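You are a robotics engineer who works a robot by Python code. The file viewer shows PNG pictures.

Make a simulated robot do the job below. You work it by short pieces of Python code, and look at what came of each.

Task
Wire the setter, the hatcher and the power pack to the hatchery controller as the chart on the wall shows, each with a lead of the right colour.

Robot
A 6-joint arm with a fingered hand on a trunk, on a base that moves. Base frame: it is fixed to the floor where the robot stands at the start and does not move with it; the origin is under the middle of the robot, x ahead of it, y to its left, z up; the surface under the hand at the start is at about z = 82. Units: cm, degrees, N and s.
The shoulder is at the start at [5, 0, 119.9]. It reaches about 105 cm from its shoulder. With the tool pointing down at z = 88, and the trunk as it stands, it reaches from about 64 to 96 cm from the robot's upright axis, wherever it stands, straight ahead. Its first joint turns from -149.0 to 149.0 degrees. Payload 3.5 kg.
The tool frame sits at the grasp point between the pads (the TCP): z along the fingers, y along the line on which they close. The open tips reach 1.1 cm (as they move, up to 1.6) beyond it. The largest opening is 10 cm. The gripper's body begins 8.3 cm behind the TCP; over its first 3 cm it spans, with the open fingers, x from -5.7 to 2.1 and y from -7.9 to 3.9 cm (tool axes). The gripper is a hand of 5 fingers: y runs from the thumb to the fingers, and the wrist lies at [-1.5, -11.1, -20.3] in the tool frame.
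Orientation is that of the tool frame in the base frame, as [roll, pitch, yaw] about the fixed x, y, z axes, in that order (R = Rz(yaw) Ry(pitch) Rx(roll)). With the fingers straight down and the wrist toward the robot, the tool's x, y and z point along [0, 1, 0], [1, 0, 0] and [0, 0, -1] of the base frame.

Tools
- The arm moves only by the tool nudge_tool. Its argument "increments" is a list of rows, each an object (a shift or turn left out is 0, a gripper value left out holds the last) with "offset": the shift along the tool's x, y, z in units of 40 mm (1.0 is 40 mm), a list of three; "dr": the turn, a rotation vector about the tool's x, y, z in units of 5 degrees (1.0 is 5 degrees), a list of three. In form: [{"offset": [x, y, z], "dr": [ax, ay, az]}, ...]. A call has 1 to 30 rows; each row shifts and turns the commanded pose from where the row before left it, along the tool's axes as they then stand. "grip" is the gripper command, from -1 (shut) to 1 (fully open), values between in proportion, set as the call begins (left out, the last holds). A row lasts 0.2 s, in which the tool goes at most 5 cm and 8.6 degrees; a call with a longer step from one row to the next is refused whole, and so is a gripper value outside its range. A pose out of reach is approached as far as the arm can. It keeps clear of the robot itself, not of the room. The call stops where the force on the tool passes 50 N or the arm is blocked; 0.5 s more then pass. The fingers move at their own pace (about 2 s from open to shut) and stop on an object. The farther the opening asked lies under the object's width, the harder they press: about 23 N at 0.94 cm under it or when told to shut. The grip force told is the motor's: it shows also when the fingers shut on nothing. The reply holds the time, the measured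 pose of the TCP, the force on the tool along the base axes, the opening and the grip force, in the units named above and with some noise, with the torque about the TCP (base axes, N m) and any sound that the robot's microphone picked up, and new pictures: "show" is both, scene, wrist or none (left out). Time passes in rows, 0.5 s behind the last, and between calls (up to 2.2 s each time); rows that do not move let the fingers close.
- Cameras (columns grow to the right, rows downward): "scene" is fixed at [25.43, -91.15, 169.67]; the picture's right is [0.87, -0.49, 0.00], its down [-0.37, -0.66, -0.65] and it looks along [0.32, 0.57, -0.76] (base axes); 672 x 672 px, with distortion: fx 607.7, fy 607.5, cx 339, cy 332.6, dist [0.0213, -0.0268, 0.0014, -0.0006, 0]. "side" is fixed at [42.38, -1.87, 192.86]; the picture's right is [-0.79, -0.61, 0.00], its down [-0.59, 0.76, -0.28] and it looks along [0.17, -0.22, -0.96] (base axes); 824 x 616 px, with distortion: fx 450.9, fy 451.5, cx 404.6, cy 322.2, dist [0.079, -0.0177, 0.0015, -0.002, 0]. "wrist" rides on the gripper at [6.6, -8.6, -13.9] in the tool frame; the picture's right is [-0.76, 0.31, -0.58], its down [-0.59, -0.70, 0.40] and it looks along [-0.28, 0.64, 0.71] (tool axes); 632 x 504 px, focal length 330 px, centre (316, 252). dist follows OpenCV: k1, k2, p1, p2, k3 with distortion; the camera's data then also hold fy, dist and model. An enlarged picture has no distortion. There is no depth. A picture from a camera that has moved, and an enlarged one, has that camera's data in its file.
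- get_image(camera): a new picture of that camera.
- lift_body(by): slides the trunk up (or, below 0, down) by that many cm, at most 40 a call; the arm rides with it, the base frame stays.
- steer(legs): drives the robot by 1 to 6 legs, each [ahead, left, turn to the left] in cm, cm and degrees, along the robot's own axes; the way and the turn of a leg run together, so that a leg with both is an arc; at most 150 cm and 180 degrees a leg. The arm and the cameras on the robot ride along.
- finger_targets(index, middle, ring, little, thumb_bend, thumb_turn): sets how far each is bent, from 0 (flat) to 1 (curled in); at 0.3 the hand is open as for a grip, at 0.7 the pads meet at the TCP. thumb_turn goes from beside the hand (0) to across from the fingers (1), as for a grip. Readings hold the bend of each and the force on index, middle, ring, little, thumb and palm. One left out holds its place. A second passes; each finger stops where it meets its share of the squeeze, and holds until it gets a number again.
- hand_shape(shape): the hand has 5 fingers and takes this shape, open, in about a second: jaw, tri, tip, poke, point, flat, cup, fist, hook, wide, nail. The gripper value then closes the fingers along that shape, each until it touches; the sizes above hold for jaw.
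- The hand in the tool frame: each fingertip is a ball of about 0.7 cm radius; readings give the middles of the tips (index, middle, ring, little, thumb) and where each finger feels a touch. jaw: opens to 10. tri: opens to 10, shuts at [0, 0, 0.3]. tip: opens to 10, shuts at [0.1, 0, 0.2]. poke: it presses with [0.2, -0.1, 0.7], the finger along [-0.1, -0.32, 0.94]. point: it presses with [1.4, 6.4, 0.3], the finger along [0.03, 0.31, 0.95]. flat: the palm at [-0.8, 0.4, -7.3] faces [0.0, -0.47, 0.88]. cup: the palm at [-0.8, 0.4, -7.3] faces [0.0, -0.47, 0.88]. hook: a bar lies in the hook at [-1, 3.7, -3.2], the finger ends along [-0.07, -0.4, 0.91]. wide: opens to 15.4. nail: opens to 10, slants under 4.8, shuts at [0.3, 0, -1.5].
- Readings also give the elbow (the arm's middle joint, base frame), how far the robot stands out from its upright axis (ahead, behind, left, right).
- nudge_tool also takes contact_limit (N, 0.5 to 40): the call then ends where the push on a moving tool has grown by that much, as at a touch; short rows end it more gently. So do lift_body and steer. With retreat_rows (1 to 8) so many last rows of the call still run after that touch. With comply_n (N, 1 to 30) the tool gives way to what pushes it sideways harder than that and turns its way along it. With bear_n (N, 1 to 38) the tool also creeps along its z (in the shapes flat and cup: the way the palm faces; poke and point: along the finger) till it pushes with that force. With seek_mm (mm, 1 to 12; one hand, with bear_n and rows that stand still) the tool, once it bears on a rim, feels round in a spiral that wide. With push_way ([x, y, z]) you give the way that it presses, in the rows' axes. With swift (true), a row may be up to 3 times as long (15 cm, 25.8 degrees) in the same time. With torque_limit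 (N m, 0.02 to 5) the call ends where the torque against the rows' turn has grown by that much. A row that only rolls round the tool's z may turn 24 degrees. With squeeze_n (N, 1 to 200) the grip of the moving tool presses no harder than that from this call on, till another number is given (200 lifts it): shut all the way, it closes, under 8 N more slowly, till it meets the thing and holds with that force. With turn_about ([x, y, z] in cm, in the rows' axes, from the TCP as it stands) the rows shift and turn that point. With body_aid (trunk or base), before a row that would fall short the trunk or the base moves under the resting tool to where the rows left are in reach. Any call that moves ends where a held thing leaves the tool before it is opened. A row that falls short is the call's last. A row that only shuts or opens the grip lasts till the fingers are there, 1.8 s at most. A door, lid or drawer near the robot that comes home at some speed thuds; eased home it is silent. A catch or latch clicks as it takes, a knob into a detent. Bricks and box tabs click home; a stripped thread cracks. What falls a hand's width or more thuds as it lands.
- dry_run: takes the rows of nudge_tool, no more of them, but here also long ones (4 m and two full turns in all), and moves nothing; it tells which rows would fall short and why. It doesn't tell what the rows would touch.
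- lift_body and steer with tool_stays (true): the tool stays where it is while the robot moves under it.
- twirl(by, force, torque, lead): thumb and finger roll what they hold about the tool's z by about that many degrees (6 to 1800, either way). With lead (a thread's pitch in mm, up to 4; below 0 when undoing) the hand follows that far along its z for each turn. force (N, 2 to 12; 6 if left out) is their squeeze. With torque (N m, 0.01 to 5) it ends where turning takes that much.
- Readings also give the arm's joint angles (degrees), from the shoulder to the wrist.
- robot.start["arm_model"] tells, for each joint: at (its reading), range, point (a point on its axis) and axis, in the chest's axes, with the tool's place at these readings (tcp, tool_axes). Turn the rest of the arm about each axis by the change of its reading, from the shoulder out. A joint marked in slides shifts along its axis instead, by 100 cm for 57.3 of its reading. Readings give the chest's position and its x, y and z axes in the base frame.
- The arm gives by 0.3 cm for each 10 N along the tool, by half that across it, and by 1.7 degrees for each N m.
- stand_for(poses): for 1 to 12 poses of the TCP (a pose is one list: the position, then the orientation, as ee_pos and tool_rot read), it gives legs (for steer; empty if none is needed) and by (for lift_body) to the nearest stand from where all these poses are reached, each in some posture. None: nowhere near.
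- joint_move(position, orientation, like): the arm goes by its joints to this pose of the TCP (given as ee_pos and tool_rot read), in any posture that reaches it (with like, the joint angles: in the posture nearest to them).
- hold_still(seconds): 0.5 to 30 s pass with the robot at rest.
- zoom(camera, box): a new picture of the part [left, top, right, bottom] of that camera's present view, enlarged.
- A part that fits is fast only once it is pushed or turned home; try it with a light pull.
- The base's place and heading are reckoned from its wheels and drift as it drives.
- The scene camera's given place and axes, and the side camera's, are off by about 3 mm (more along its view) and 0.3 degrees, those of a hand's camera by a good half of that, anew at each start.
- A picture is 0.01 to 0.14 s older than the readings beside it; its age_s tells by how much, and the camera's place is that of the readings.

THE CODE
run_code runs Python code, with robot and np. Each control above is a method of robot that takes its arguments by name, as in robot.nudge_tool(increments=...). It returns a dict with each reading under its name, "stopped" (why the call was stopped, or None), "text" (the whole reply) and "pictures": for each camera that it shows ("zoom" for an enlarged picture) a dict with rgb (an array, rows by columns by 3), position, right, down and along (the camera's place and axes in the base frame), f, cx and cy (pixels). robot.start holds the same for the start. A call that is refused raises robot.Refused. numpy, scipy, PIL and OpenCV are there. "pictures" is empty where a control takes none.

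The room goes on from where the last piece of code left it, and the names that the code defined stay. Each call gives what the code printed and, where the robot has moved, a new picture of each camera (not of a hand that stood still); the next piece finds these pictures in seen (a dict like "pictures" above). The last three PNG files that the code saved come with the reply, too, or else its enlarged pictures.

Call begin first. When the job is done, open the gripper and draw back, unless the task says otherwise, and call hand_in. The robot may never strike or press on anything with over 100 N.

Request:
begin()

```text
The code runs in /workdir/runs/start0.
time_s: 0.0
ee_pos: [37.32, -64.69, 113.89]
tool_rot: [180.0, -0.1, 90.0]
contact_force: [-0.6, 0.8, -0.4]
moment: [0.01, 0.01, 0.03]
finger_gap: 10.0
gripper_force: 0.1
shape: jaw
bend: [0.3, 0.3, 0.3, 0.3, 0.3, 0.98]
finger forces: [0.0, 0.1, 0.0, 0.0, 0.0, 0.0]
fingertips: [[0.69, 5.51, 0.04], [-1.08, 5.69, 0.42], [-2.73, 5.72, 0.0], [-4.28, 5.35, -2.06], [0.01, -5.82, 0.27]]
joint angles: [72.2, 101.7, 0.0, 13.1, 35.0, -89.0, -68.8]
elbow: [23.11, -56.88, 132.01]
trunk travel left (down, up): [-69.4, 1.6]
robot x, y, heading: [0.05, 0.22, -0.1]
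stands out: [44.4, 31.0, 31.0, 71.0]
chest position: [0.07, -0.02, 119.84]
chest axes: [[1.0, 0.0, 0.0], [0.0, 1.0, 0.0009], [0.0, -0.0009, 1.0]]
at 0 s; pictures: scene, wrist, side
```

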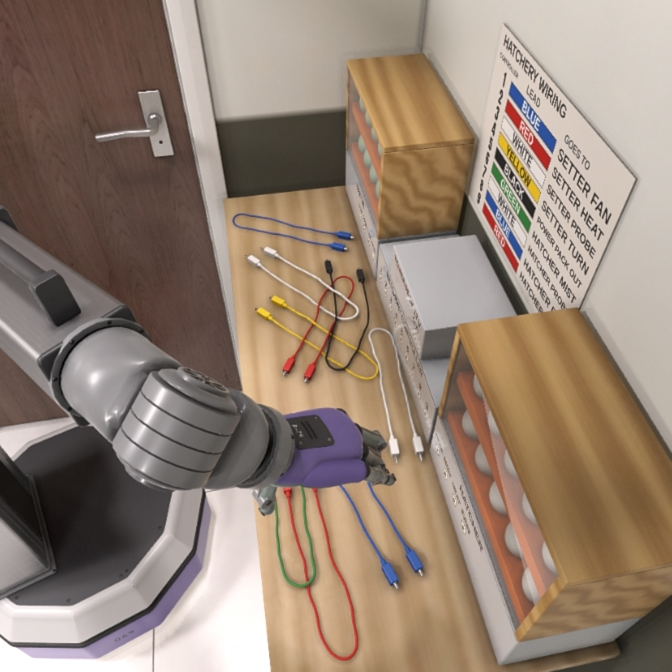

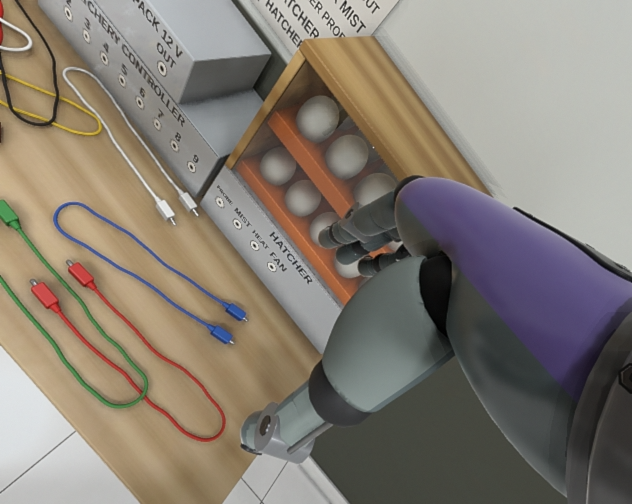

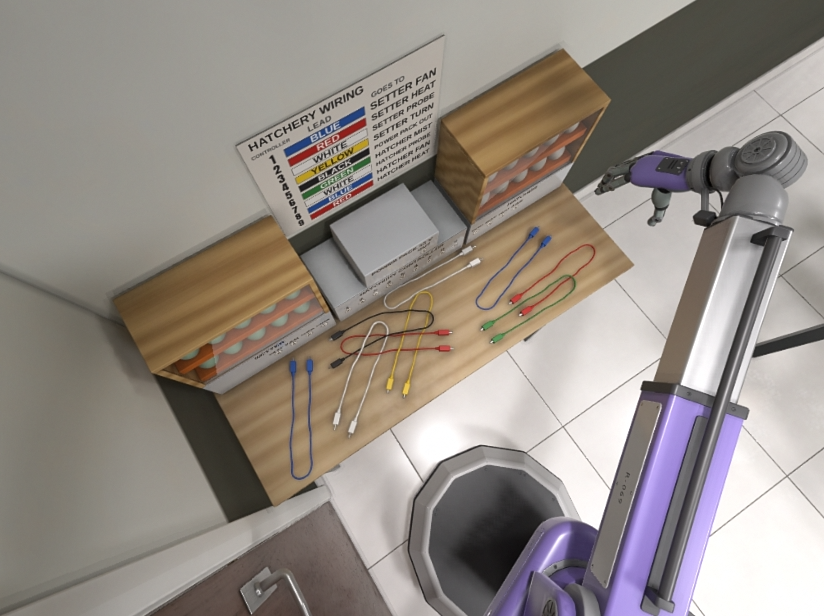

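```python
import numpy as np, cv2, json
from PIL import Image
print(robot.start.keys())
print(json.dumps(robot.start['arm_model'],default=str))
for k,v in robot.start['pictures'].items():
    print(k,{a:b for a,b in v.items() if a!='rgb'})
r=robot.zoom(camera='side',box=[230,25,460,245])
Image.fromarray(r['pictures']['zoom']['rgb']).save('z1.png')
print({a:b for a,b in r['pictures']['zoom'].items() if a!='rgb'}, r['pictures']['zoom']['rgb'].shape)
r=robot.zoom(camera='side',box=[230,230,470,450])
Image.fromarray(r['pictures']['zoom']['rgb']).save('z2.png')
r=robot.zoom(camera='side',box=[400,170,640,390])
Image.fromarray(r['pictures']['zoom']['rgb']).save('z3.png')
print(r['text'])
```

```text
dict_keys(['stopped', 'text', 'time_s', 'ee_pos', 'tool_rot', 'contact_force', 'moment', 'finger_gap', 'gripper_force', 'shape', 'bend', 'finger forces', 'fingertips', 'joint angles', 'elbow', 'trunk travel left (down, up)', 'robot x, y, heading', 'stands out', 'chest position', 'chest axes', 'pictures', 'arm_model'])
{"at": [72.21, 101.71, 0.0, 13.12, 34.97, -88.97, -68.83], "range": [[-147.0, 147.0], [38.0, 138.0], [0.0, 0.0], [0.0, 19.0], [-164.0, 164.0], [-115.0, 115.0], [-172.0, 172.0]], "point": [[5.0, 0.1, -12.97], [5.0, 0.11, 0.03], [15.77, -33.45, 7.37], [23.22, -56.66, 12.45], [23.22, -56.66, 12.45], [26.21, -65.98, 14.49], [30.12, -65.98, 9.29]], "axis": [[0.0, -0.0009, -1.0], [-0.9522, -0.3055, 0.0003], [0.0, 0.0, 0.0], [0.2992, -0.9322, 0.2039], [0.2992, -0.9322, 0.2039], [-0.7447, -0.3617, -0.5609], [0.6018, -0.0007, -0.7986]], "slides": [false, false, false, true, false, false, false], "tcp": [37.33, -64.5, -5.81], "tool_axes": [[0.0, 1.0, -0.0009], [1.0, 0.0, 0.0], [0.0, -0.0009, -1.0]]}
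scene {'position': array([ 25.43, -91.15, 169.67]), 'right': array([ 0.8714, -0.4906,  0.    ]), 'down': array([-0.3717, -0.6602, -0.6527]), 'along': array([ 0.3202,  0.5687, -0.7576]), 'f': 607.7, 'cx': 339.0, 'cy': 332.6, 'fy': 607.5, 'dist': array([ 0.0213, -0.0268,  0.0014, -0.0006,  0.    ]), 'model': 'radial', 'age_s': 0.046}
wrist {'position': array([ 28.71, -58.06, 127.75]), 'right': array([ 0.3059, -0.7586,  0.5753]), 'down': array([-0.7044, -0.5868, -0.3993]), 'along': array([ 0.6405, -0.283 , -0.7139]), 'f': 329.5, 'cx': 316.0, 'cy': 252.0, 'age_s': 0.05}
side {'position': array([ 42.38,  -1.87, 192.86]), 'right': array([-0.7894, -0.6138,  0.    ]), 'down': array([-0.5897,  0.7584, -0.2775]), 'along': array([ 0.1704, -0.2191, -0.9607]), 'f': 450.9, 'cx': 404.6, 'cy': 322.2, 'fy': 451.5, 'dist': array([ 0.079 , -0.0177,  0.0015, -0.002 ,  0.    ]), 'model': 'radial', 'age_s': 0.04}
{'position': array([ 42.38,  -1.87, 192.86]), 'right': array([-0.7894, -0.6138,  0.    ]), 'down': array([-0.5897,  0.7584, -0.2775]), 'along': array([ 0.1704, -0.2191, -0.9607]), 'f': 1298.6, 'cx': 579.9, 'cy': 832.3, 'age_s': 0.04} (613, 824, 3)
2.81 times; it has an f, cx and cy of its own
at 0 s; pictures: z1.png, z2.png, z3.png
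```

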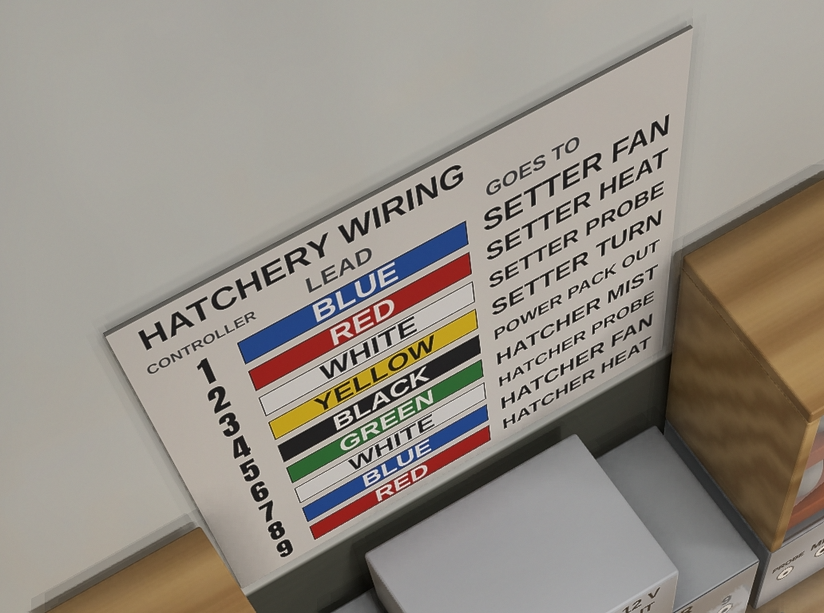

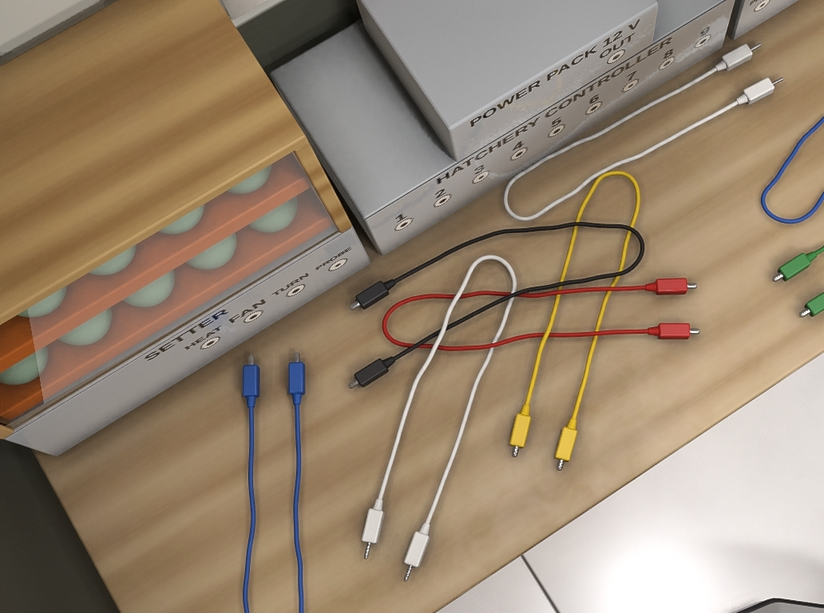

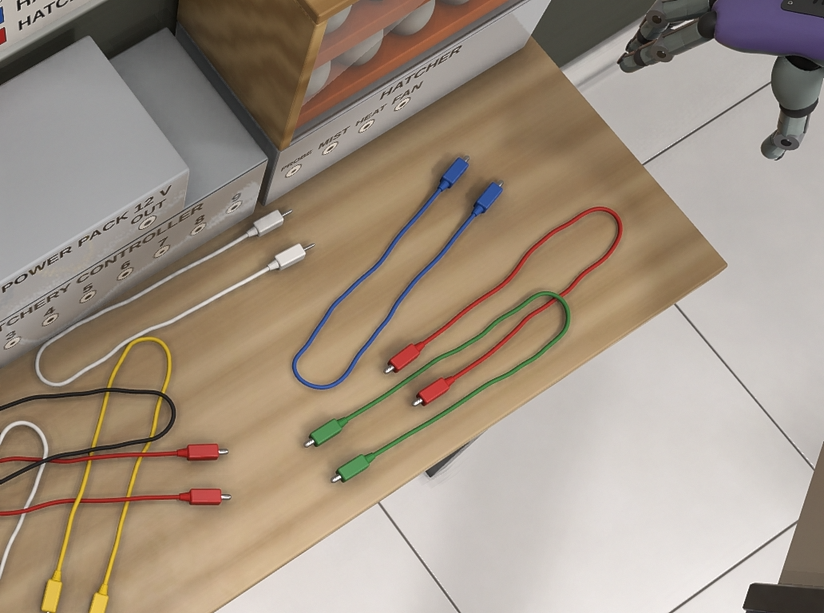

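```python
from scipy.spatial.transform import Rotation as Rot
np.set_printoptions(precision=2,suppress=True,linewidth=160)
def ray(p,u,v):
    f=p['f']; fy=p.get('fy',f)
    if 'dist' in p and p['dist'] is not None:
        K=np.array([[f,0,p['cx']],[0,fy,p['cy']],[0,0,1.]])
        x,y=cv2.undistortPoints(np.array([[[u,v]]],float),K,np.array(p['dist'],float))[0,0]
    else:
        x,y=(u-p['cx'])/f,(v-p['cy'])/fy
    d=x*np.array(p['right'])+y*np.array(p['down'])+np.array(p['along'])
    return np.array(p['position'],float),d/np.linalg.norm(d)
def onz(p,u,v,z):
    o,d=ray(p,u,v); return o+d*(z-o[2])/d[2]
def onx(p,u,v,x):
    o,d=ray(p,u,v); return o+d*(x-o[0])/d[0]
def proj(p,P):
    P=np.array(P,float)-np.array(p['position'])
    c=np.array([P@p['right'],P@p['down'],P@p['along']])
    f=p['f']; fy=p.get('fy',f)
    if 'dist' in p and p['dist'] is not None:
        K=np.array([[f,0,p['cx']],[0,fy,p['cy']],[0,0,1.]])
        return cv2.projectPoints(c[None],np.zeros(3),np.zeros(3),K,np.array(p['dist'],float))[0][0,0]
    return np.array([p['cx']+f*c[0]/c[2],p['cy']+fy*c[1]/c[2]])
def tri(obs):
    A=np.zeros((3,3));b=np.zeros(3);rs=[]
    for p,u,v in obs:
        o,d=ray(p,u,v);M=np.eye(3)-np.outer(d,d);A+=M;b+=M@o;rs.append((o,M))
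    X=np.linalg.solve(A,b)
    return X,[round(float(np.linalg.norm(M@(X-o))),2) for o,M in rs]
def save(p,name):
    Image.fromarray(p['rgb'] if isinstance(p,dict) else p).save(name)
def zoom(cam,box,name=None):
    r=robot.zoom(camera=cam,box=[int(b) for b in box]); p=r['pictures']['zoom']
    if name: save(p,name)
    return p
S0=robot.start['pictures']
za=zoom('side',[270,290,400,390],'z1.png')
zb=zoom('wrist',[130,120,330,300],'z2.png')
zc=zoom('scene',[340,380,500,600],'z3.png')
```

```text
at 0 s; pictures: z1.png, z2.png, z3.png
```

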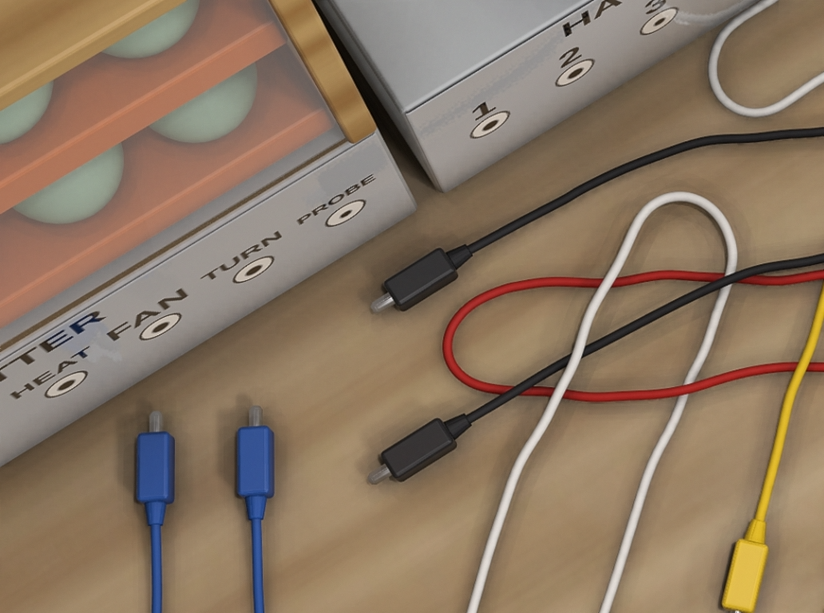

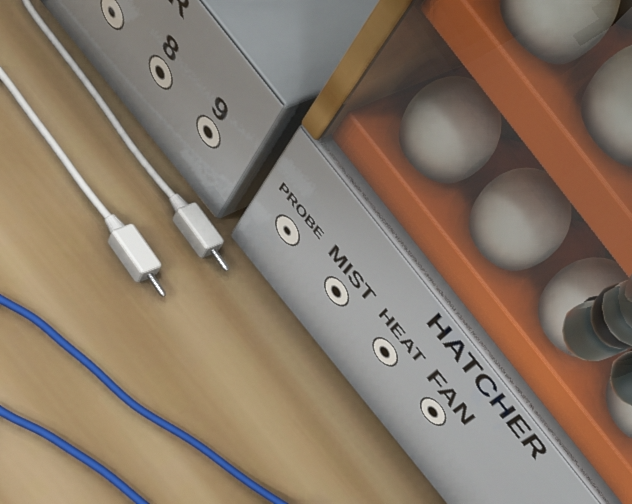

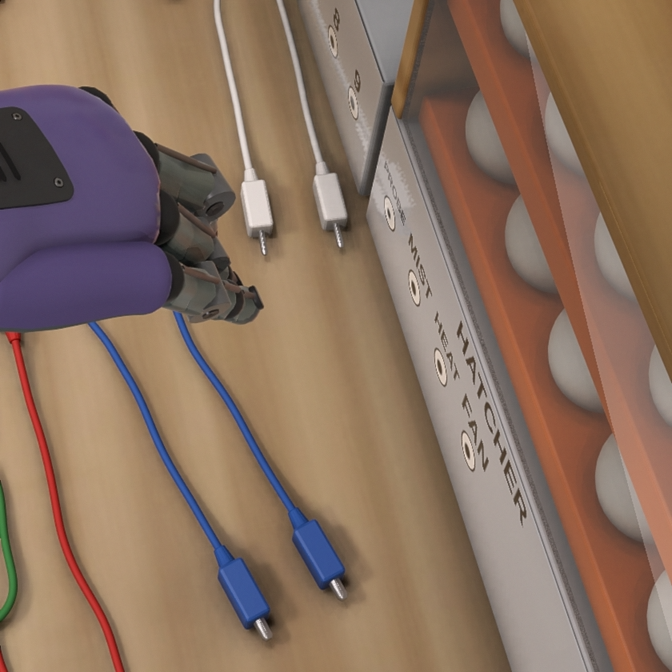

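```python
zd=zoom('side',[420,190,550,290],'z1.png')
ze=zoom('side',[340,225,470,325],'z2.png')
zf=zoom('scene',[340,170,480,400],'z3.png')
for n,a,b in [('probe',(287,230),(390,212)),('mist',(336,291),(415,287)),('heat',(385,351),(441,366)),('fan',(433,411),(468,451)),('9',(208,131),(353,102)),('8',(160,72),(333,41)),('wtip1',(228,270),(341,248)),('wtip2',(164,295),(265,254))]:
    print(n,tri([(zb,*a),(zc,*b)]))
```

```text
probe (array([ 62.6 , -56.6 ,  85.49]), [0.07, 0.07])
mist (array([ 61.2 , -60.68,  85.52]), [0.08, 0.08])
heat (array([ 59.75, -64.75,  85.66]), [0.09, 0.09])
fan (array([ 58.28, -68.81,  85.74]), [0.08, 0.08])
9 (array([ 64.82, -50.11,  85.46]), [0.01, 0.01])
8 (array([ 66.2 , -46.22,  85.35]), [0.01, 0.01])
wtip1 (array([ 60.96, -55.35,  81.31]), [0.03, 0.03])
wtip2 (array([ 57.29, -53.63,  81.16]), [0.06, 0.06])
at 0 s; pictures: z1.png, z2.png, z3.png
```

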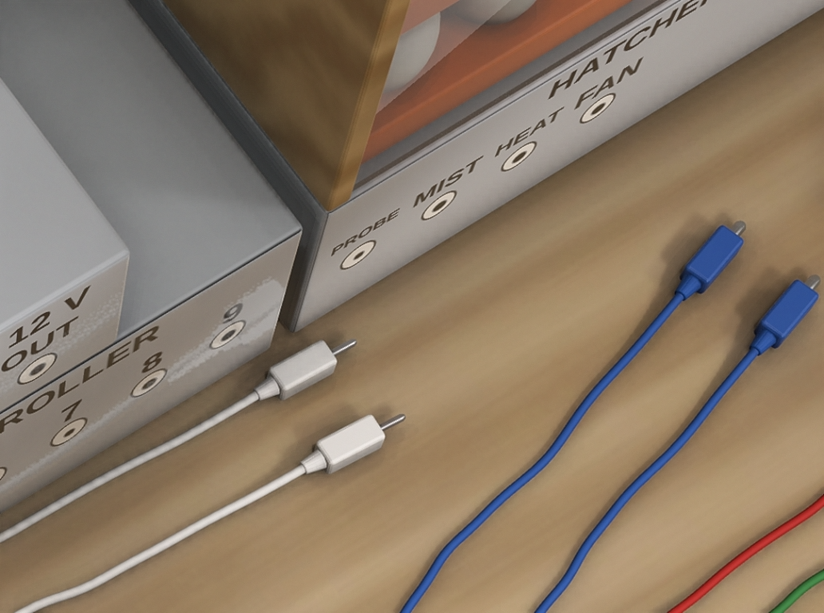

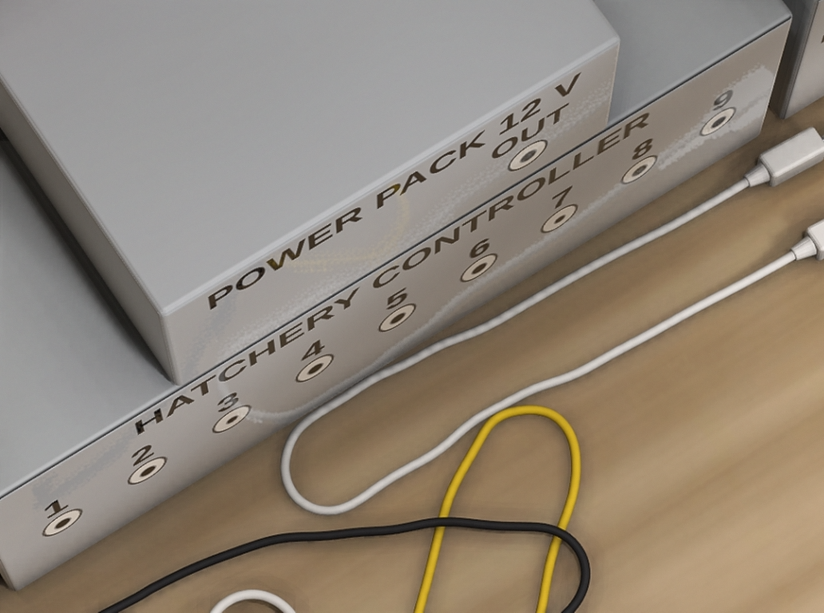

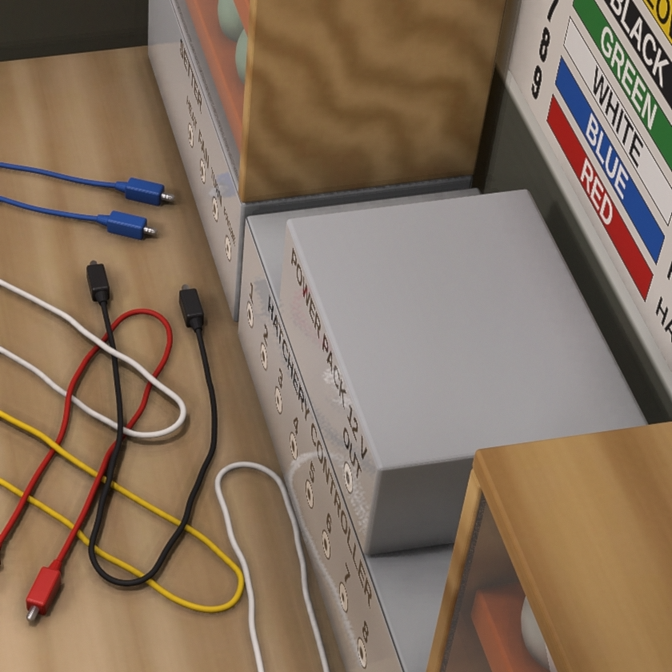

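```python
obs={
'h_probe':[(zb,287,230),(zc,390,212),(zd,358,254)],
'h_mist':[(zb,336,291),(zc,415,287),(zd,439,205)],
'h_heat':[(zb,385,351),(zc,441,366),(zd,518,156)],
'h_fan':[(zb,433,411),(zc,468,451),(zd,597,108)],
'9':[(zb,208,131),(zc,353,102),(zd,227,335),(ze,717,121)],
'8':[(zb,160,72),(zc,333,41),(zd,148,383),(ze,639,170),(zf,362,651)],
'7':[(zb,112,12),(ze,559,219),(zf,343,596)],
'6':[(ze,479,268),(zf,326,544)],
'5':[(ze,397,318),(zf,310,493)],
'4':[(ze,315,368),(zf,294,445)],
'3':[(ze,232,419),(zf,279,398)],
'2':[(ze,147,470),(zf,264,354)],
'1':[(ze,62,522),(zf,250,312)],
'out':[(ze,528,155),(zf,348,477)],
's_probe':[(za,345,213),(zf,229,247)],
's_turn':[(za,253,269),(zf,216,208)],
's_fan':[(za,160,327),(zf,203,170)],
's_heat':[(za,66,384),(zf,191,134)],
'wtip1':[(zb,228,270),(zc,341,248),(zd,355,342)],
'wtip2':[(zb,164,295),(zc,265,254),(zd,404,416)],
'btip1':[(zc,343,596),(zd,742,224)],
'btip2':[(zc,267,636),(zd,817,277)],
'b2tip1':[(za,155,413),(zf,174,199)],
'b2tip2':[(za,254,405),(zf,156,234)],
}
SK={}
for k,o in obs.items():
    X,e=tri(o); SK[k]=X; print(k,X,e)
print(robot.start['text'])
```

```text
h_probe [ 61.87 -56.84  86.46] [0.19, 0.36, 0.25]
h_mist [ 60.51 -60.84  86.43] [0.19, 0.37, 0.27]
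h_heat [ 59.17 -64.83  86.42] [0.17, 0.34, 0.27]
h_fan [ 57.8  -68.83  86.39] [0.16, 0.31, 0.26]
9 [ 63.95 -50.46  86.49] [0.15, 0.41, 0.18, 0.17]
8 [ 65.34 -46.7   86.45] [0.21, 0.33, 0.25, 0.29, 0.34]
7 [ 66.6  -42.86  86.45] [0.14, 0.25, 0.34]
6 [ 67.94 -39.17  86.39] [0.3, 0.3]
5 [ 69.27 -35.35  86.39] [0.32, 0.32]
4 [ 70.57 -31.56  86.4 ] [0.31, 0.31]
3 [ 71.86 -27.74  86.47] [0.33, 0.33]
2 [ 73.17 -23.91  86.47] [0.3, 0.3]
1 [ 74.46 -20.11  86.47] [0.3, 0.3]
out [ 67.28 -41.1   94.87] [0.29, 0.29]
s_probe [ 76.71 -13.72  86.29] [0.32, 0.32]
s_turn [78.08 -9.72 86.25] [0.31, 0.31]
s_fan [79.42 -5.68 86.26] [0.32, 0.32]
s_heat [80.79 -1.69 86.26] [0.3, 0.3]
wtip1 [ 60.32 -55.56  82.2 ] [0.13, 0.33, 0.28]
wtip2 [ 56.6  -53.93  82.29] [0.17, 0.36, 0.27]
btip1 [ 50.15 -70.57  82.47] [0.31, 0.31]
btip2 [ 46.13 -70.38  82.53] [0.29, 0.29]
b2tip1 [78.67 -3.01 81.88] [0.29, 0.29]
b2tip2 [75.63 -5.72 81.84] [0.21, 0.21]
time_s: 0.0
ee_pos: [37.32, -64.69, 113.89]
tool_rot: [180.0, -0.1, 90.0]
contact_force: [-0.6, 0.8, -0.4]
moment: [0.01, 0.01, 0.03]
finger_gap: 10.0
gripper_force: 0.1
shape: jaw
bend: [0.3, 0.3, 0.3, 0.3, 0.3, 0.98]
finger forces: [0.0, 0.1, 0.0, 0.0, 0.0, 0.0]
fingertips: [[0.69, 5.51, 0.04], [-1.08, 5.69, 0.42], [-2.73, 5.72, 0.0], [-4.28, 5.35, -2.06], [0.01, -5.82, 0.27]]
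joint angles: [72.2, 101.7, 0.0, 13.1, 35.0, -89.0, -68.8]
elbow: [23.11, -56.88, 132.01]
trunk travel left (down, up): [-69.4, 1.6]
robot x, y, heading: [0.05, 0.22, -0.1]
stands out: [44.4, 31.0, 31.0, 71.0]
chest position: [0.07, -0.02, 119.84]
chest axes: [[1.0, 0.0, 0.0], [0.0, 1.0, 0.0009], [0.0, -0.0009, 1.0]]
at 0 s; pictures: none, as the robot has not moved
```

```python
ST={'r':robot.start}
def upd(r):
    ST['r']=r; return r
def pose(r=None):
    r=r or ST['r']
    return np.array(r['ee_pos'],float),Rot.from_euler('xyz',r['tool_rot'],degrees=True).as_matrix()
def brief(r):
    print({k:r[k] for k in ['stopped','ee_pos','tool_rot','contact_force','finger_gap','gripper_force','finger forces'] if k in r})
for sh in ['tri','nail','tip']:
    r=upd(robot.hand_shape(shape=sh)); print(sh,r['bend'],r['fingertips'],r['finger_gap'])
    for g in [-0.4,-0.7,-1]:
        r=upd(robot.nudge_tool(increments=[{}]*4,grip=g)); print(' ',g,r['bend'],r['fingertips'],r['finger_gap'])
r=upd(robot.nudge_tool(increments=[{}]*4,grip=-0.7));print(r['text'])
zoom('side',[570,120,720,240],'z1.png');zoom('scene',[240,380,420,540],'z2.png')
```

```text
tri [0.31, 0.3, 0.9, 0.92, 0.29, 0.98] [[0.94, 5.56, 0.07], [-0.9, 5.71, 0.39], [-2.41, -1.46, -3.49], [-3.54, -1.38, -4.2], [0.01, -5.82, 0.27]] 9.98
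  -0.4 [0.57, 0.58, 0.94, 0.96, 0.58, 1.0] [[0.77, 2.15, 0.49], [-0.91, 2.23, 0.44], [-2.44, -1.66, -4.13], [-3.38, -1.58, -4.91], [-0.01, -2.28, 0.31]] 2.76
  -0.7 [0.65, 0.64, 0.93, 0.96, 0.65, 1.0] [[0.81, 1.4, 0.37], [-0.88, 1.41, 0.48], [-2.37, -1.84, -3.99], [-3.33, -1.6, -4.84], [-0.03, -1.49, 0.32]] 1.5
  -1 [0.7, 0.74, 0.96, 0.99, 0.7, 1.0] [[0.63, 0.74, 0.26], [-1.04, -0.22, 0.24], [-2.3, -1.78, -4.43], [-3.2, -1.7, -5.35], [-0.03, -0.01, 0.05]] 0.0
nail [0.33, 0.9, 0.95, 0.97, 0.3, 1.0] [[0.19, 5.22, 0.08], [-0.86, -1.35, -2.97], [-2.31, -1.73, -4.39], [-3.3, -1.56, -5.12], [-0.01, -5.11, 0.49]] 9.63
  -0.4 [0.7, 0.91, 0.94, 0.96, 0.47, 1.0] [[0.26, 2.13, -1.36], [-0.95, -1.08, -3.22], [-2.35, -1.65, -4.12], [-3.42, -1.57, -4.87], [0.22, -2.32, -1.48]] 3.11
  -0.7 [0.74, 0.91, 0.94, 0.96, 0.48, 1.0] [[0.31, 1.49, -1.47], [-0.92, -1.11, -3.14], [-2.43, -1.72, -4.13], [-3.42, -1.57, -4.87], [0.31, -1.47, -1.43]] 1.47
  -1 [0.8, 0.94, 0.96, 0.99, 0.98, 1.0] [[0.47, 0.19, -1.81], [-0.88, -1.41, -3.7], [-2.45, -1.78, -4.51], [-3.23, -1.71, -5.47], [0.19, -0.54, -1.69]] 0.0
tip [0.33, 0.92, 0.94, 0.98, 0.31, 1.0] [[0.0, 5.33, -0.03], [-0.81, -1.23, -3.3], [-2.36, -1.69, -4.22], [-3.31, -1.65, -5.21], [0.04, -5.45, 0.3]] 9.87
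  -0.4 [0.57, 0.91, 0.94, 0.96, 0.58, 1.0] [[-0.03, 2.16, 0.41], [-0.92, -1.21, -3.23], [-2.32, -1.78, -4.13], [-3.31, -1.62, -4.89], [0.06, -2.27, 0.34]] 3.18
  -0.7 [0.63, 0.91, 0.94, 0.96, 0.64, 1.0] [[0.13, 1.52, 0.34], [-0.92, -1.21, -3.23], [-2.43, -1.7, -4.02], [-3.31, -1.62, -4.89], [0.03, -1.5, 0.24]] 1.44
  -1 [0.69, 0.91, 0.94, 0.96, 0.7, 1.0] [[0.16, 1.03, 0.22], [-0.84, -1.12, -3.26], [-2.43, -1.7, -4.02], [-3.44, -1.65, -4.89], [0.13, -0.67, 0.36]] 0.42
time_s: 27.6
ee_pos: [37.26, -64.62, 113.91]
tool_rot: [180.0, -0.1, 90.0]
contact_force: [0.5, 0.6, 1.0]
mean force: [-0.12, 0.19, -0.08]
moment: [0.0, -0.02, -0.03]
finger_gap: 2.28
gripper_force: 0.1
shape: tip
bend: [0.65, 0.91, 0.94, 0.96, 0.64, 1.0]
finger forces: [0.0, 0.0, 0.0, 0.1, 0.1, 0.1]
fingertips: [[0.12, 1.53, 0.29], [-0.91, -1.14, -3.25], [-2.43, -1.7, -4.02], [-3.44, -1.65, -4.89], [0.0, -1.63, 0.27]]
joint angles: [72.2, 101.8, 0.0, 13.1, 35.0, -89.1, -68.7]
elbow: [23.16, -56.98, 132.46]
joints allow a turn about the tool's z of: [170.0, 0.0]
trunk travel left (down, up): [-69.4, 1.6]
robot x, y, heading: [0.05, 0.22, -0.1]
stands out: [41.5, 31.0, 31.0, 70.9]
chest position: [0.07, -0.02, 119.84]
chest axes: [[1.0, 0.0, 0.0], [0.0, 1.0, 0.0009], [0.0, -0.0009, 1.0]]
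at 28 s; pictures: scene, wrist, side, z1.png, z2.png
```

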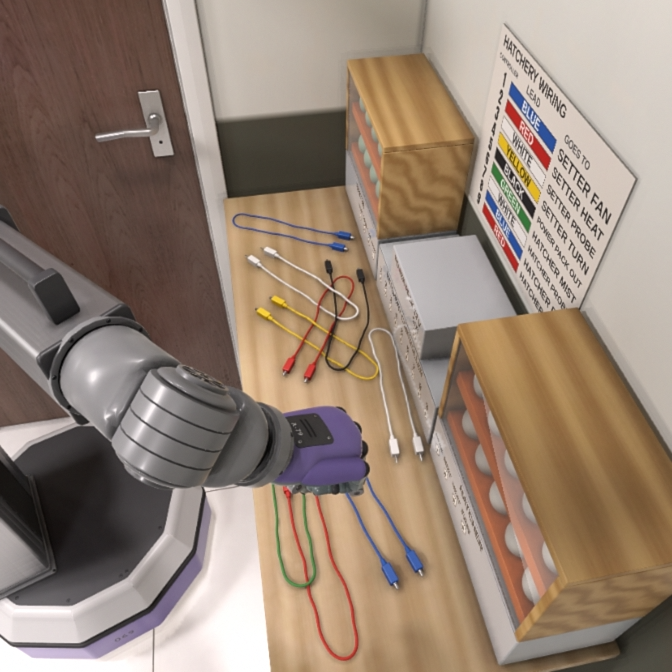

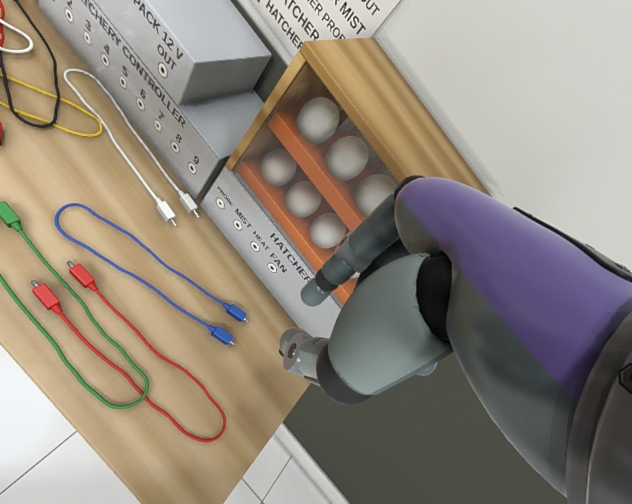

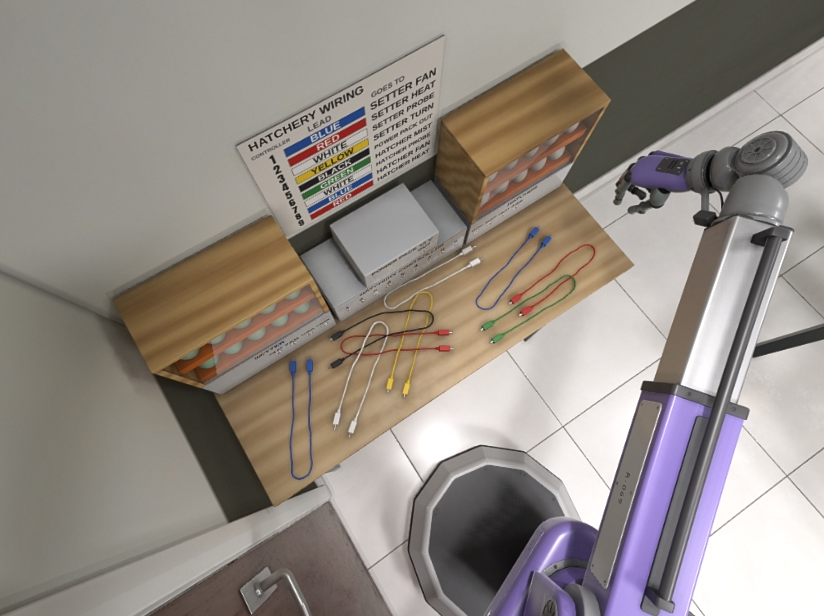

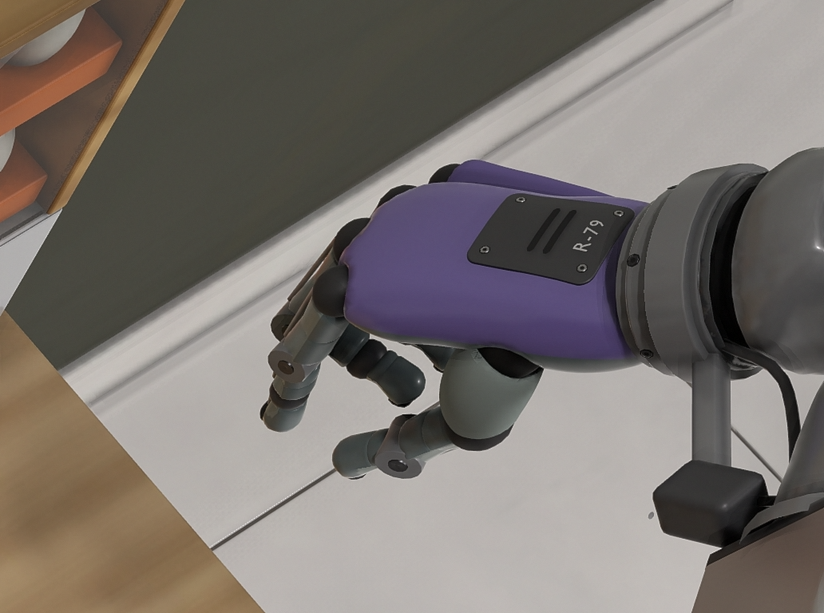

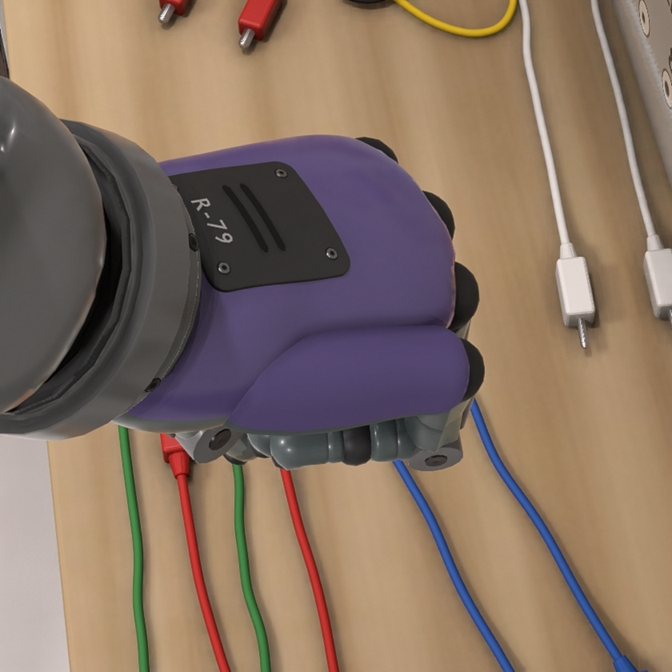

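```python
ang=np.radians(-18.9)
N=np.array([np.cos(ang),np.sin(ang),0]);T=np.array([-np.sin(ang),np.cos(ang),0]);Z=np.array([0,0,1.])
O=np.array([69.27,-35.35,0.])
B=np.stack([N,T,Z],1)
def W(u,v,z): return O+u*N+v*T+z*Z
def Bc(P): return (np.array(P)-O)@B
for k in SK: print(k,Bc(SK[k]))
def projN(p,P):
    P=P-np.array(p['position']); c=np.stack([P@p['right'],P@p['down'],P@p['along']],-1)
    x=c[...,0]/c[...,2];y=c[...,1]/c[...,2]
    if 'dist' in p and p['dist'] is not None:
        k1,k2,p1,p2,k3=p['dist'];r2=x*x+y*y;rad=1+k1*r2+k2*r2**2+k3*r2**3
        x,y=x*rad+2*p1*x*y+p2*(r2+2*x*x),y*rad+p1*(r2+2*y*y)+2*p2*x*y
    u=p['cx']+p['f']*x;v=p['cy']+p.get('fy',p['f'])*y
    u=np.where(c[...,2]>0.1,u,-1000)
    return u,v
def ortho(ps,z=82.4,ur=(-40,6),vr=(-62,58),s=11,grid=5,name=None):
    if isinstance(ps,dict): ps=[ps]
    vv,uu=np.meshgrid(vr[1]-np.arange(int((vr[1]-vr[0])*s))/s,ur[1]-np.arange(int((ur[1]-ur[0])*s))/s)
    P=O+uu[...,None]*N+vv[...,None]*T+z*Z
    im=np.zeros(uu.shape+(3,),np.uint8)
    for p in ps:
        u,v=projN(p,P);h,w=p['rgb'].shape[:2]
        m=(u>=0)&(u<=w-1)&(v>=0)&(v<=h-1)
        im[m]=cv2.remap(p['rgb'],u.astype(np.float32),v.astype(np.float32),cv2.INTER_CUBIC)[m]
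    if grid:
        ov=im.copy()
        for a in np.arange(np.ceil(vr[0]/grid)*grid,vr[1],grid):
            x=int(round((vr[1]-a)*s));cv2.line(ov,(x,0),(x,im.shape[0]),(0,255,255),1)
        for a in np.arange(np.ceil(ur[0]/grid)*grid,ur[1],grid):
            y=int(round((ur[1]-a)*s));cv2.line(ov,(0,y),(im.shape[1],y),(0,255,255),1)
        im=cv2.addWeighted(ov,0.3,im,0.7,0)
        for a in np.arange(np.ceil(vr[0]/grid)*grid,vr[1],grid):
            x=int(round((vr[1]-a)*s));cv2.putText(im,'%g'%a,(x-10,12),0,0.4,(255,255,0),1)
        for a in np.arange(np.ceil(ur[0]/grid)*grid,ur[1],grid):
            y=int(round((ur[1]-a)*s));cv2.putText(im,'%g'%a,(0,y+4),0,0.4,(255,255,0),1)
    if name: save(im,name)
    return im
def benchmap(name='map.png'):
    ps=[robot.get_image(camera='side')['pictures']['side']]
    ps+=[zoom('side',b) for b in ([205,310,445,510],[310,235,550,425],[430,170,640,360])]
    return ortho(ps,name=name)
benchmap()
def rows_to(P0,R0,P1,R1,step=3.5,dstep=7.0):
    rv=Rot.from_matrix(R0.T@R1).as_rotvec()
    n=int(max(1,np.ceil(np.linalg.norm(P1-P0)/step),np.ceil(np.degrees(np.linalg.norm(rv))/dstep)))
    rows=[];R=R0.copy()
    for i in range(n):
        rows.append({'offset':[float(x) for x in R.T@((P1-P0)/n)/4],'dr':[float(x) for x in np.degrees(rv)/n/5]})
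        R=R@Rot.from_rotvec(rv/n).as_matrix()
    return rows
def toolR(yaw,tilt,roll=0):
    # yaw: bearing of the plug axis in the bench frame (0 = into the panel, + = to the left); tilt about tool y; roll about plug axis
    a=np.cos(np.radians(yaw))*N+np.sin(np.radians(yaw))*T
    th=np.radians(tilt)
    x=np.cos(th)*a+np.sin(th)*Z; z=np.sin(th)*a-np.cos(th)*Z
    R=np.stack([x,np.cross(z,x),z],1)
    return Rot.from_rotvec(a*np.radians(roll)).as_matrix()@R
```

```text
h_probe [ -0.04 -22.73  86.46]
h_mist [ -0.03 -26.95  86.43]
h_heat [ -0.   -31.16  86.42]
h_fan [ -0.01 -35.39  86.39]
9 [ -0.14 -16.02  86.49]
8 [ -0.04 -12.01  86.45]
7 [-0.09 -7.97 86.45]
6 [-0.02 -4.05 86.39]
5 [ 0.   -0.   86.39]
4 [-0.    4.01 86.4 ]
3 [-0.02  8.04 86.47]
2 [-0.02 12.08 86.47]
1 [-0.02 16.1  86.47]
out [-0.02 -6.08 94.87]
s_probe [ 0.03 22.87 86.29]
s_turn [ 0.04 27.1  86.25]
s_fan [-0.   31.36 86.26]
s_heat [-0.   35.57 86.26]
wtip1 [ -1.92 -22.02  82.2 ]
wtip2 [ -5.97 -21.68  82.29]
btip1 [ -6.68 -39.52  82.47]
btip2 [-10.54 -40.63  82.53]
b2tip1 [-1.58 33.64 81.88]
b2tip2 [-3.58 30.1  81.84]
at 30 s; pictures: map.png
```

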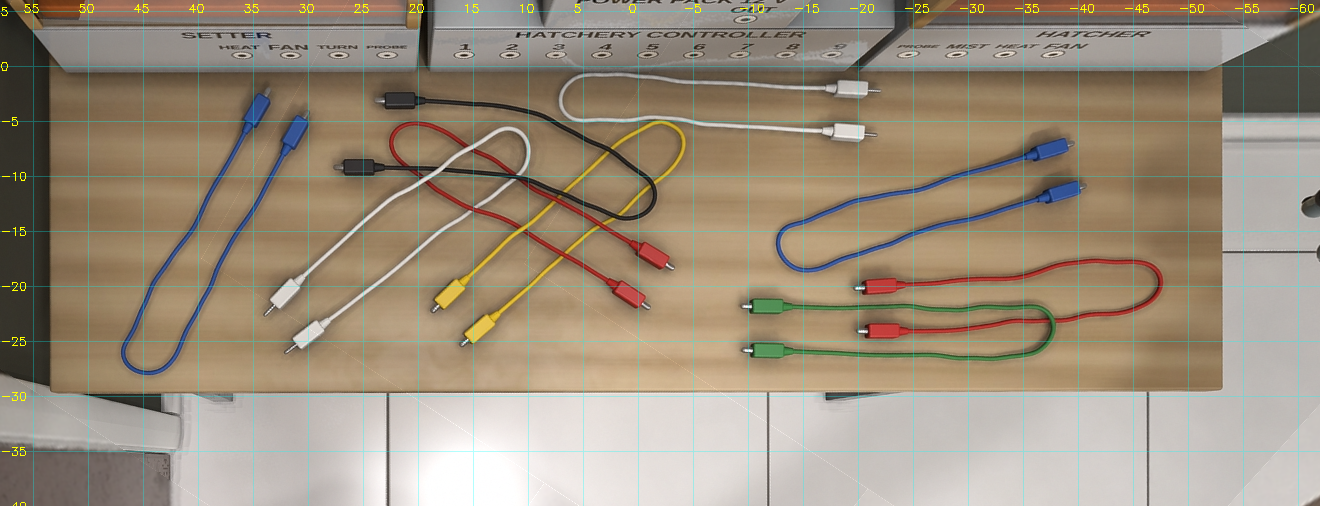

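```python
AM=robot.start['arm_model']
q0=np.array(AM['at']);AP=np.array(AM['point']);AA=np.array(AM['axis']);RG=np.array(AM['range'])
def fk(q):
    R=np.eye(3);t=np.zeros(3);pts=[]
    for i in range(7):
        pts.append(R@AP[i]+t)
        if i==2: continue
        d=q[i]-q0[i]
        if AM['slides'][i]:
            t=t+R@(AA[i]*d*100/57.3)
        else:
            Ri=Rot.from_rotvec(AA[i]/np.linalg.norm(AA[i])*np.radians(d)).as_matrix()
            t=t+R@(AP[i]-Ri@AP[i]);R=R@Ri
    return R@np.array(AM['tcp'])+t,R@np.array(AM['tool_axes']).T,pts
from scipy.optimize import least_squares
def ik(P,R,qi=None,r=None):
    r=r or ST['r']; C=np.array(r['chest position']);CA=np.array(r['chest axes']).T
    Pc=CA.T@(P-C);Rc=CA.T@R
    qi=np.array(r['joint angles'] if qi is None else qi,float)
    def f(q):
        p,Rr,_=fk(q);return np.r_[p-Pc,Rot.from_matrix(Rc.T@Rr).as_rotvec()*30,q[2]]
    s=least_squares(f,qi);return s.x
def path_q(P0,R0,P1,R1,qi=None):
    rv=Rot.from_matrix(R0.T@R1).as_rotvec();n=int(max(2,np.linalg.norm(P1-P0)/6,np.degrees(np.linalg.norm(rv))/15))
    qs=[];q=qi
    for s in np.linspace(0,1,n+1):
        q=ik(P0+(P1-P0)*s,R0@Rot.from_rotvec(rv*s).as_matrix(),q);qs.append(q)
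    return np.array(qs)
P,R=pose()
qs=path_q(P,R,W(-18,-20,100),toolR(0,33));print(qs)
qm=qs[-1]
for v in [-35.4,-16,0,16,35.6]:
    print(v,ik(W(-2,v,86.5),toolR(0,33),qm))
# cabinet corners
sd=S0['side'];sc=S0['scene']
print('hatcher top front left',Bc(tri([(sd,486,177),(sc,458,324)])[0]))
print('hatcher top front right',Bc(tri([(sd,610,98),(sc,568,583)])[0]))
print('setter top front right',Bc(tri([(sd,315,282),(sc,381,150)])[0]))
print('pack top front right',Bc(tri([(ze,619,40),(zf,380,472)])[0]))
print('pack top front left',Bc(tri([(ze,163,314),(zf,288,221)])[0]))
print('ctl top front left',Bc(tri([(za,407,113),(zf,249,218)])[0]))
```

```text
[[ 72.36 101.64  -0.    13.16  35.03 -89.07 -68.92]
 [ 71.58  99.9    0.    10.43  35.84 -79.37 -55.45]
 [ 69.97  97.92  -0.     7.65  34.5  -69.   -41.03]
 [ 67.32  95.68   0.     5.01  30.26 -58.42 -24.41]
 [ 63.47  93.2    0.     2.7   21.7  -48.58  -3.61]
 [ 58.44  90.56   0.     0.93   7.12 -41.44  23.54]
 [ 52.49  87.93   0.    -0.13 -12.04 -39.79  56.08]
 [ 46.17  85.55   0.    -0.4  -28.57 -44.57  87.12]]
-35.4 [ 51.48  75.97   0.    13.09 -29.5  -33.66  87.21]
-16 [ 35.81  74.16  -0.     8.55 -42.93 -41.27 109.11]
0 [ 20.49  73.49   0.     7.12 -48.92 -51.45 123.91]
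16 [  4.94  73.94  -0.     8.08 -50.54 -63.16 134.94]
35.6 [-11.51  75.65  -0.    12.21 -49.5  -76.45 144.41]
hatcher top front left [ -0.03 -20.26 112.8 ]
hatcher top front right [  0.28 -52.2  113.09]
setter top front right [ -0.43  20.09 112.21]
pack top front right [  0.17 -10.05  99.78]
pack top front left [ 0.15  9.85 99.84]
ctl top front left [ 0.18 18.89 92.29]
at 30 s; pictures: none, as the robot has not moved
```

```python
import time
def nudge(rows,**k):
    r=upd(robot.nudge_tool(increments=rows,**k));return r
def goto(P1,R1=None,step=3.5,dstep=7.0,fix=0,**k):
    P0,R0=pose()
    if R1 is None: R1=R0
    rows=rows_to(P0,R0,np.array(P1,float),R1,step,dstep)
    for i in range(0,len(rows),30):
        r=nudge(rows[i:i+30],**k)
        if r['stopped']: print('STOP',r['stopped']);return r
    for j in range(fix):
        P0,R0=pose()
        if np.linalg.norm(P0-P1)<0.06 and np.degrees(Rot.from_matrix(R0.T@R1).magnitude())<0.4: break
        r=nudge(rows_to(P0,R0,np.array(P1,float),R1,step,dstep),**k)
    return r
def rep(r=None):
    r=r or ST['r'];P,R=pose(r)
    y=R[:,1];a=np.cross(Z,y);yaw=np.degrees(np.arctan2(a@T,a@N));
    print('t=%.0f'%r['time_s'],'uvz',Bc(P),'yaw %.1f tilt %.1f'%(yaw,np.degrees(np.arcsin(R[2,0]))),'F',np.array(r.get('mean force',r['contact_force']))@B,'gap',r['finger_gap'],'ff',r['finger forces'],'q',r['joint angles'],r['stopped'] or '')
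t0=time.time()
r=goto(W(-12,-30,100),toolR(0,33));rep();print(time.time()-t0)
print(r['text'])
def zoom_at(cam,P,half,name=None):
    p=S0[cam] if cam!='wrist' else wristcam()
    u,v=proj(p,P);h,w=p['rgb'].shape[:2]
    hw=half*w/h
    u=np.clip(u,hw,w-hw);v=np.clip(v,half,h-half)
    return zoom(cam,[u-hw,v-half,u+hw,v+half],name)
def wristcam():
    return robot.get_image(camera='wrist')['pictures']['wrist']
P,R=pose()
z1=zoom_at('scene',P-R[:,2]*5,110,'z1.png');z2=zoom_at('side',P-R[:,2]*7,75,'z2.png')
```

```text
t=36 uvz [-11.98 -29.84 100.19] yaw -0.1 tilt 33.3 F [ 0.35 -0.72  0.  ] gap 2.28 ff [0.0, 0.0, 0.0, 0.0, 0.0, 0.0] q [52.0, 86.5, 0.0, 5.4, -23.3, -42.5, 79.3] 
5.838379621505737
time_s: 36.1
ee_pos: [48.27, -59.7, 100.19]
tool_rot: [179.8, -33.3, -18.9]
contact_force: [0.1, -0.8, 0.0]
moment: [-0.02, 0.02, -0.02]
finger_gap: 2.28
gripper_force: 0.0
shape: tip
bend: [0.65, 0.91, 0.94, 0.96, 0.64, 1.0]
finger forces: [0.0, 0.0, 0.0, 0.0, 0.0, 0.0]
fingertips: [[0.12, 1.53, 0.29], [-0.91, -1.14, -3.25], [-2.43, -1.7, -4.02], [-3.44, -1.65, -4.89], [0.0, -1.63, 0.27]]
joint angles: [52.0, 86.5, 0.0, 5.4, -23.3, -42.5, 79.3]
elbow: [34.09, -37.24, 117.05]
joints allow a turn about the tool's z of: [120.0, -30.0]
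trunk travel left (down, up): [-69.4, 1.6]
robot x, y, heading: [0.05, 0.22, -0.1]
stands out: [50.8, 31.0, 31.0, 63.2]
chest position: [0.0, -0.11, 119.93]
chest axes: [[1.0, 0.0, -0.0003], [0.0, 1.0, 0.0005], [0.0003, -0.0005, 1.0]]
at 37 s; pictures: scene, wrist, side, z1.png, z2.png
```

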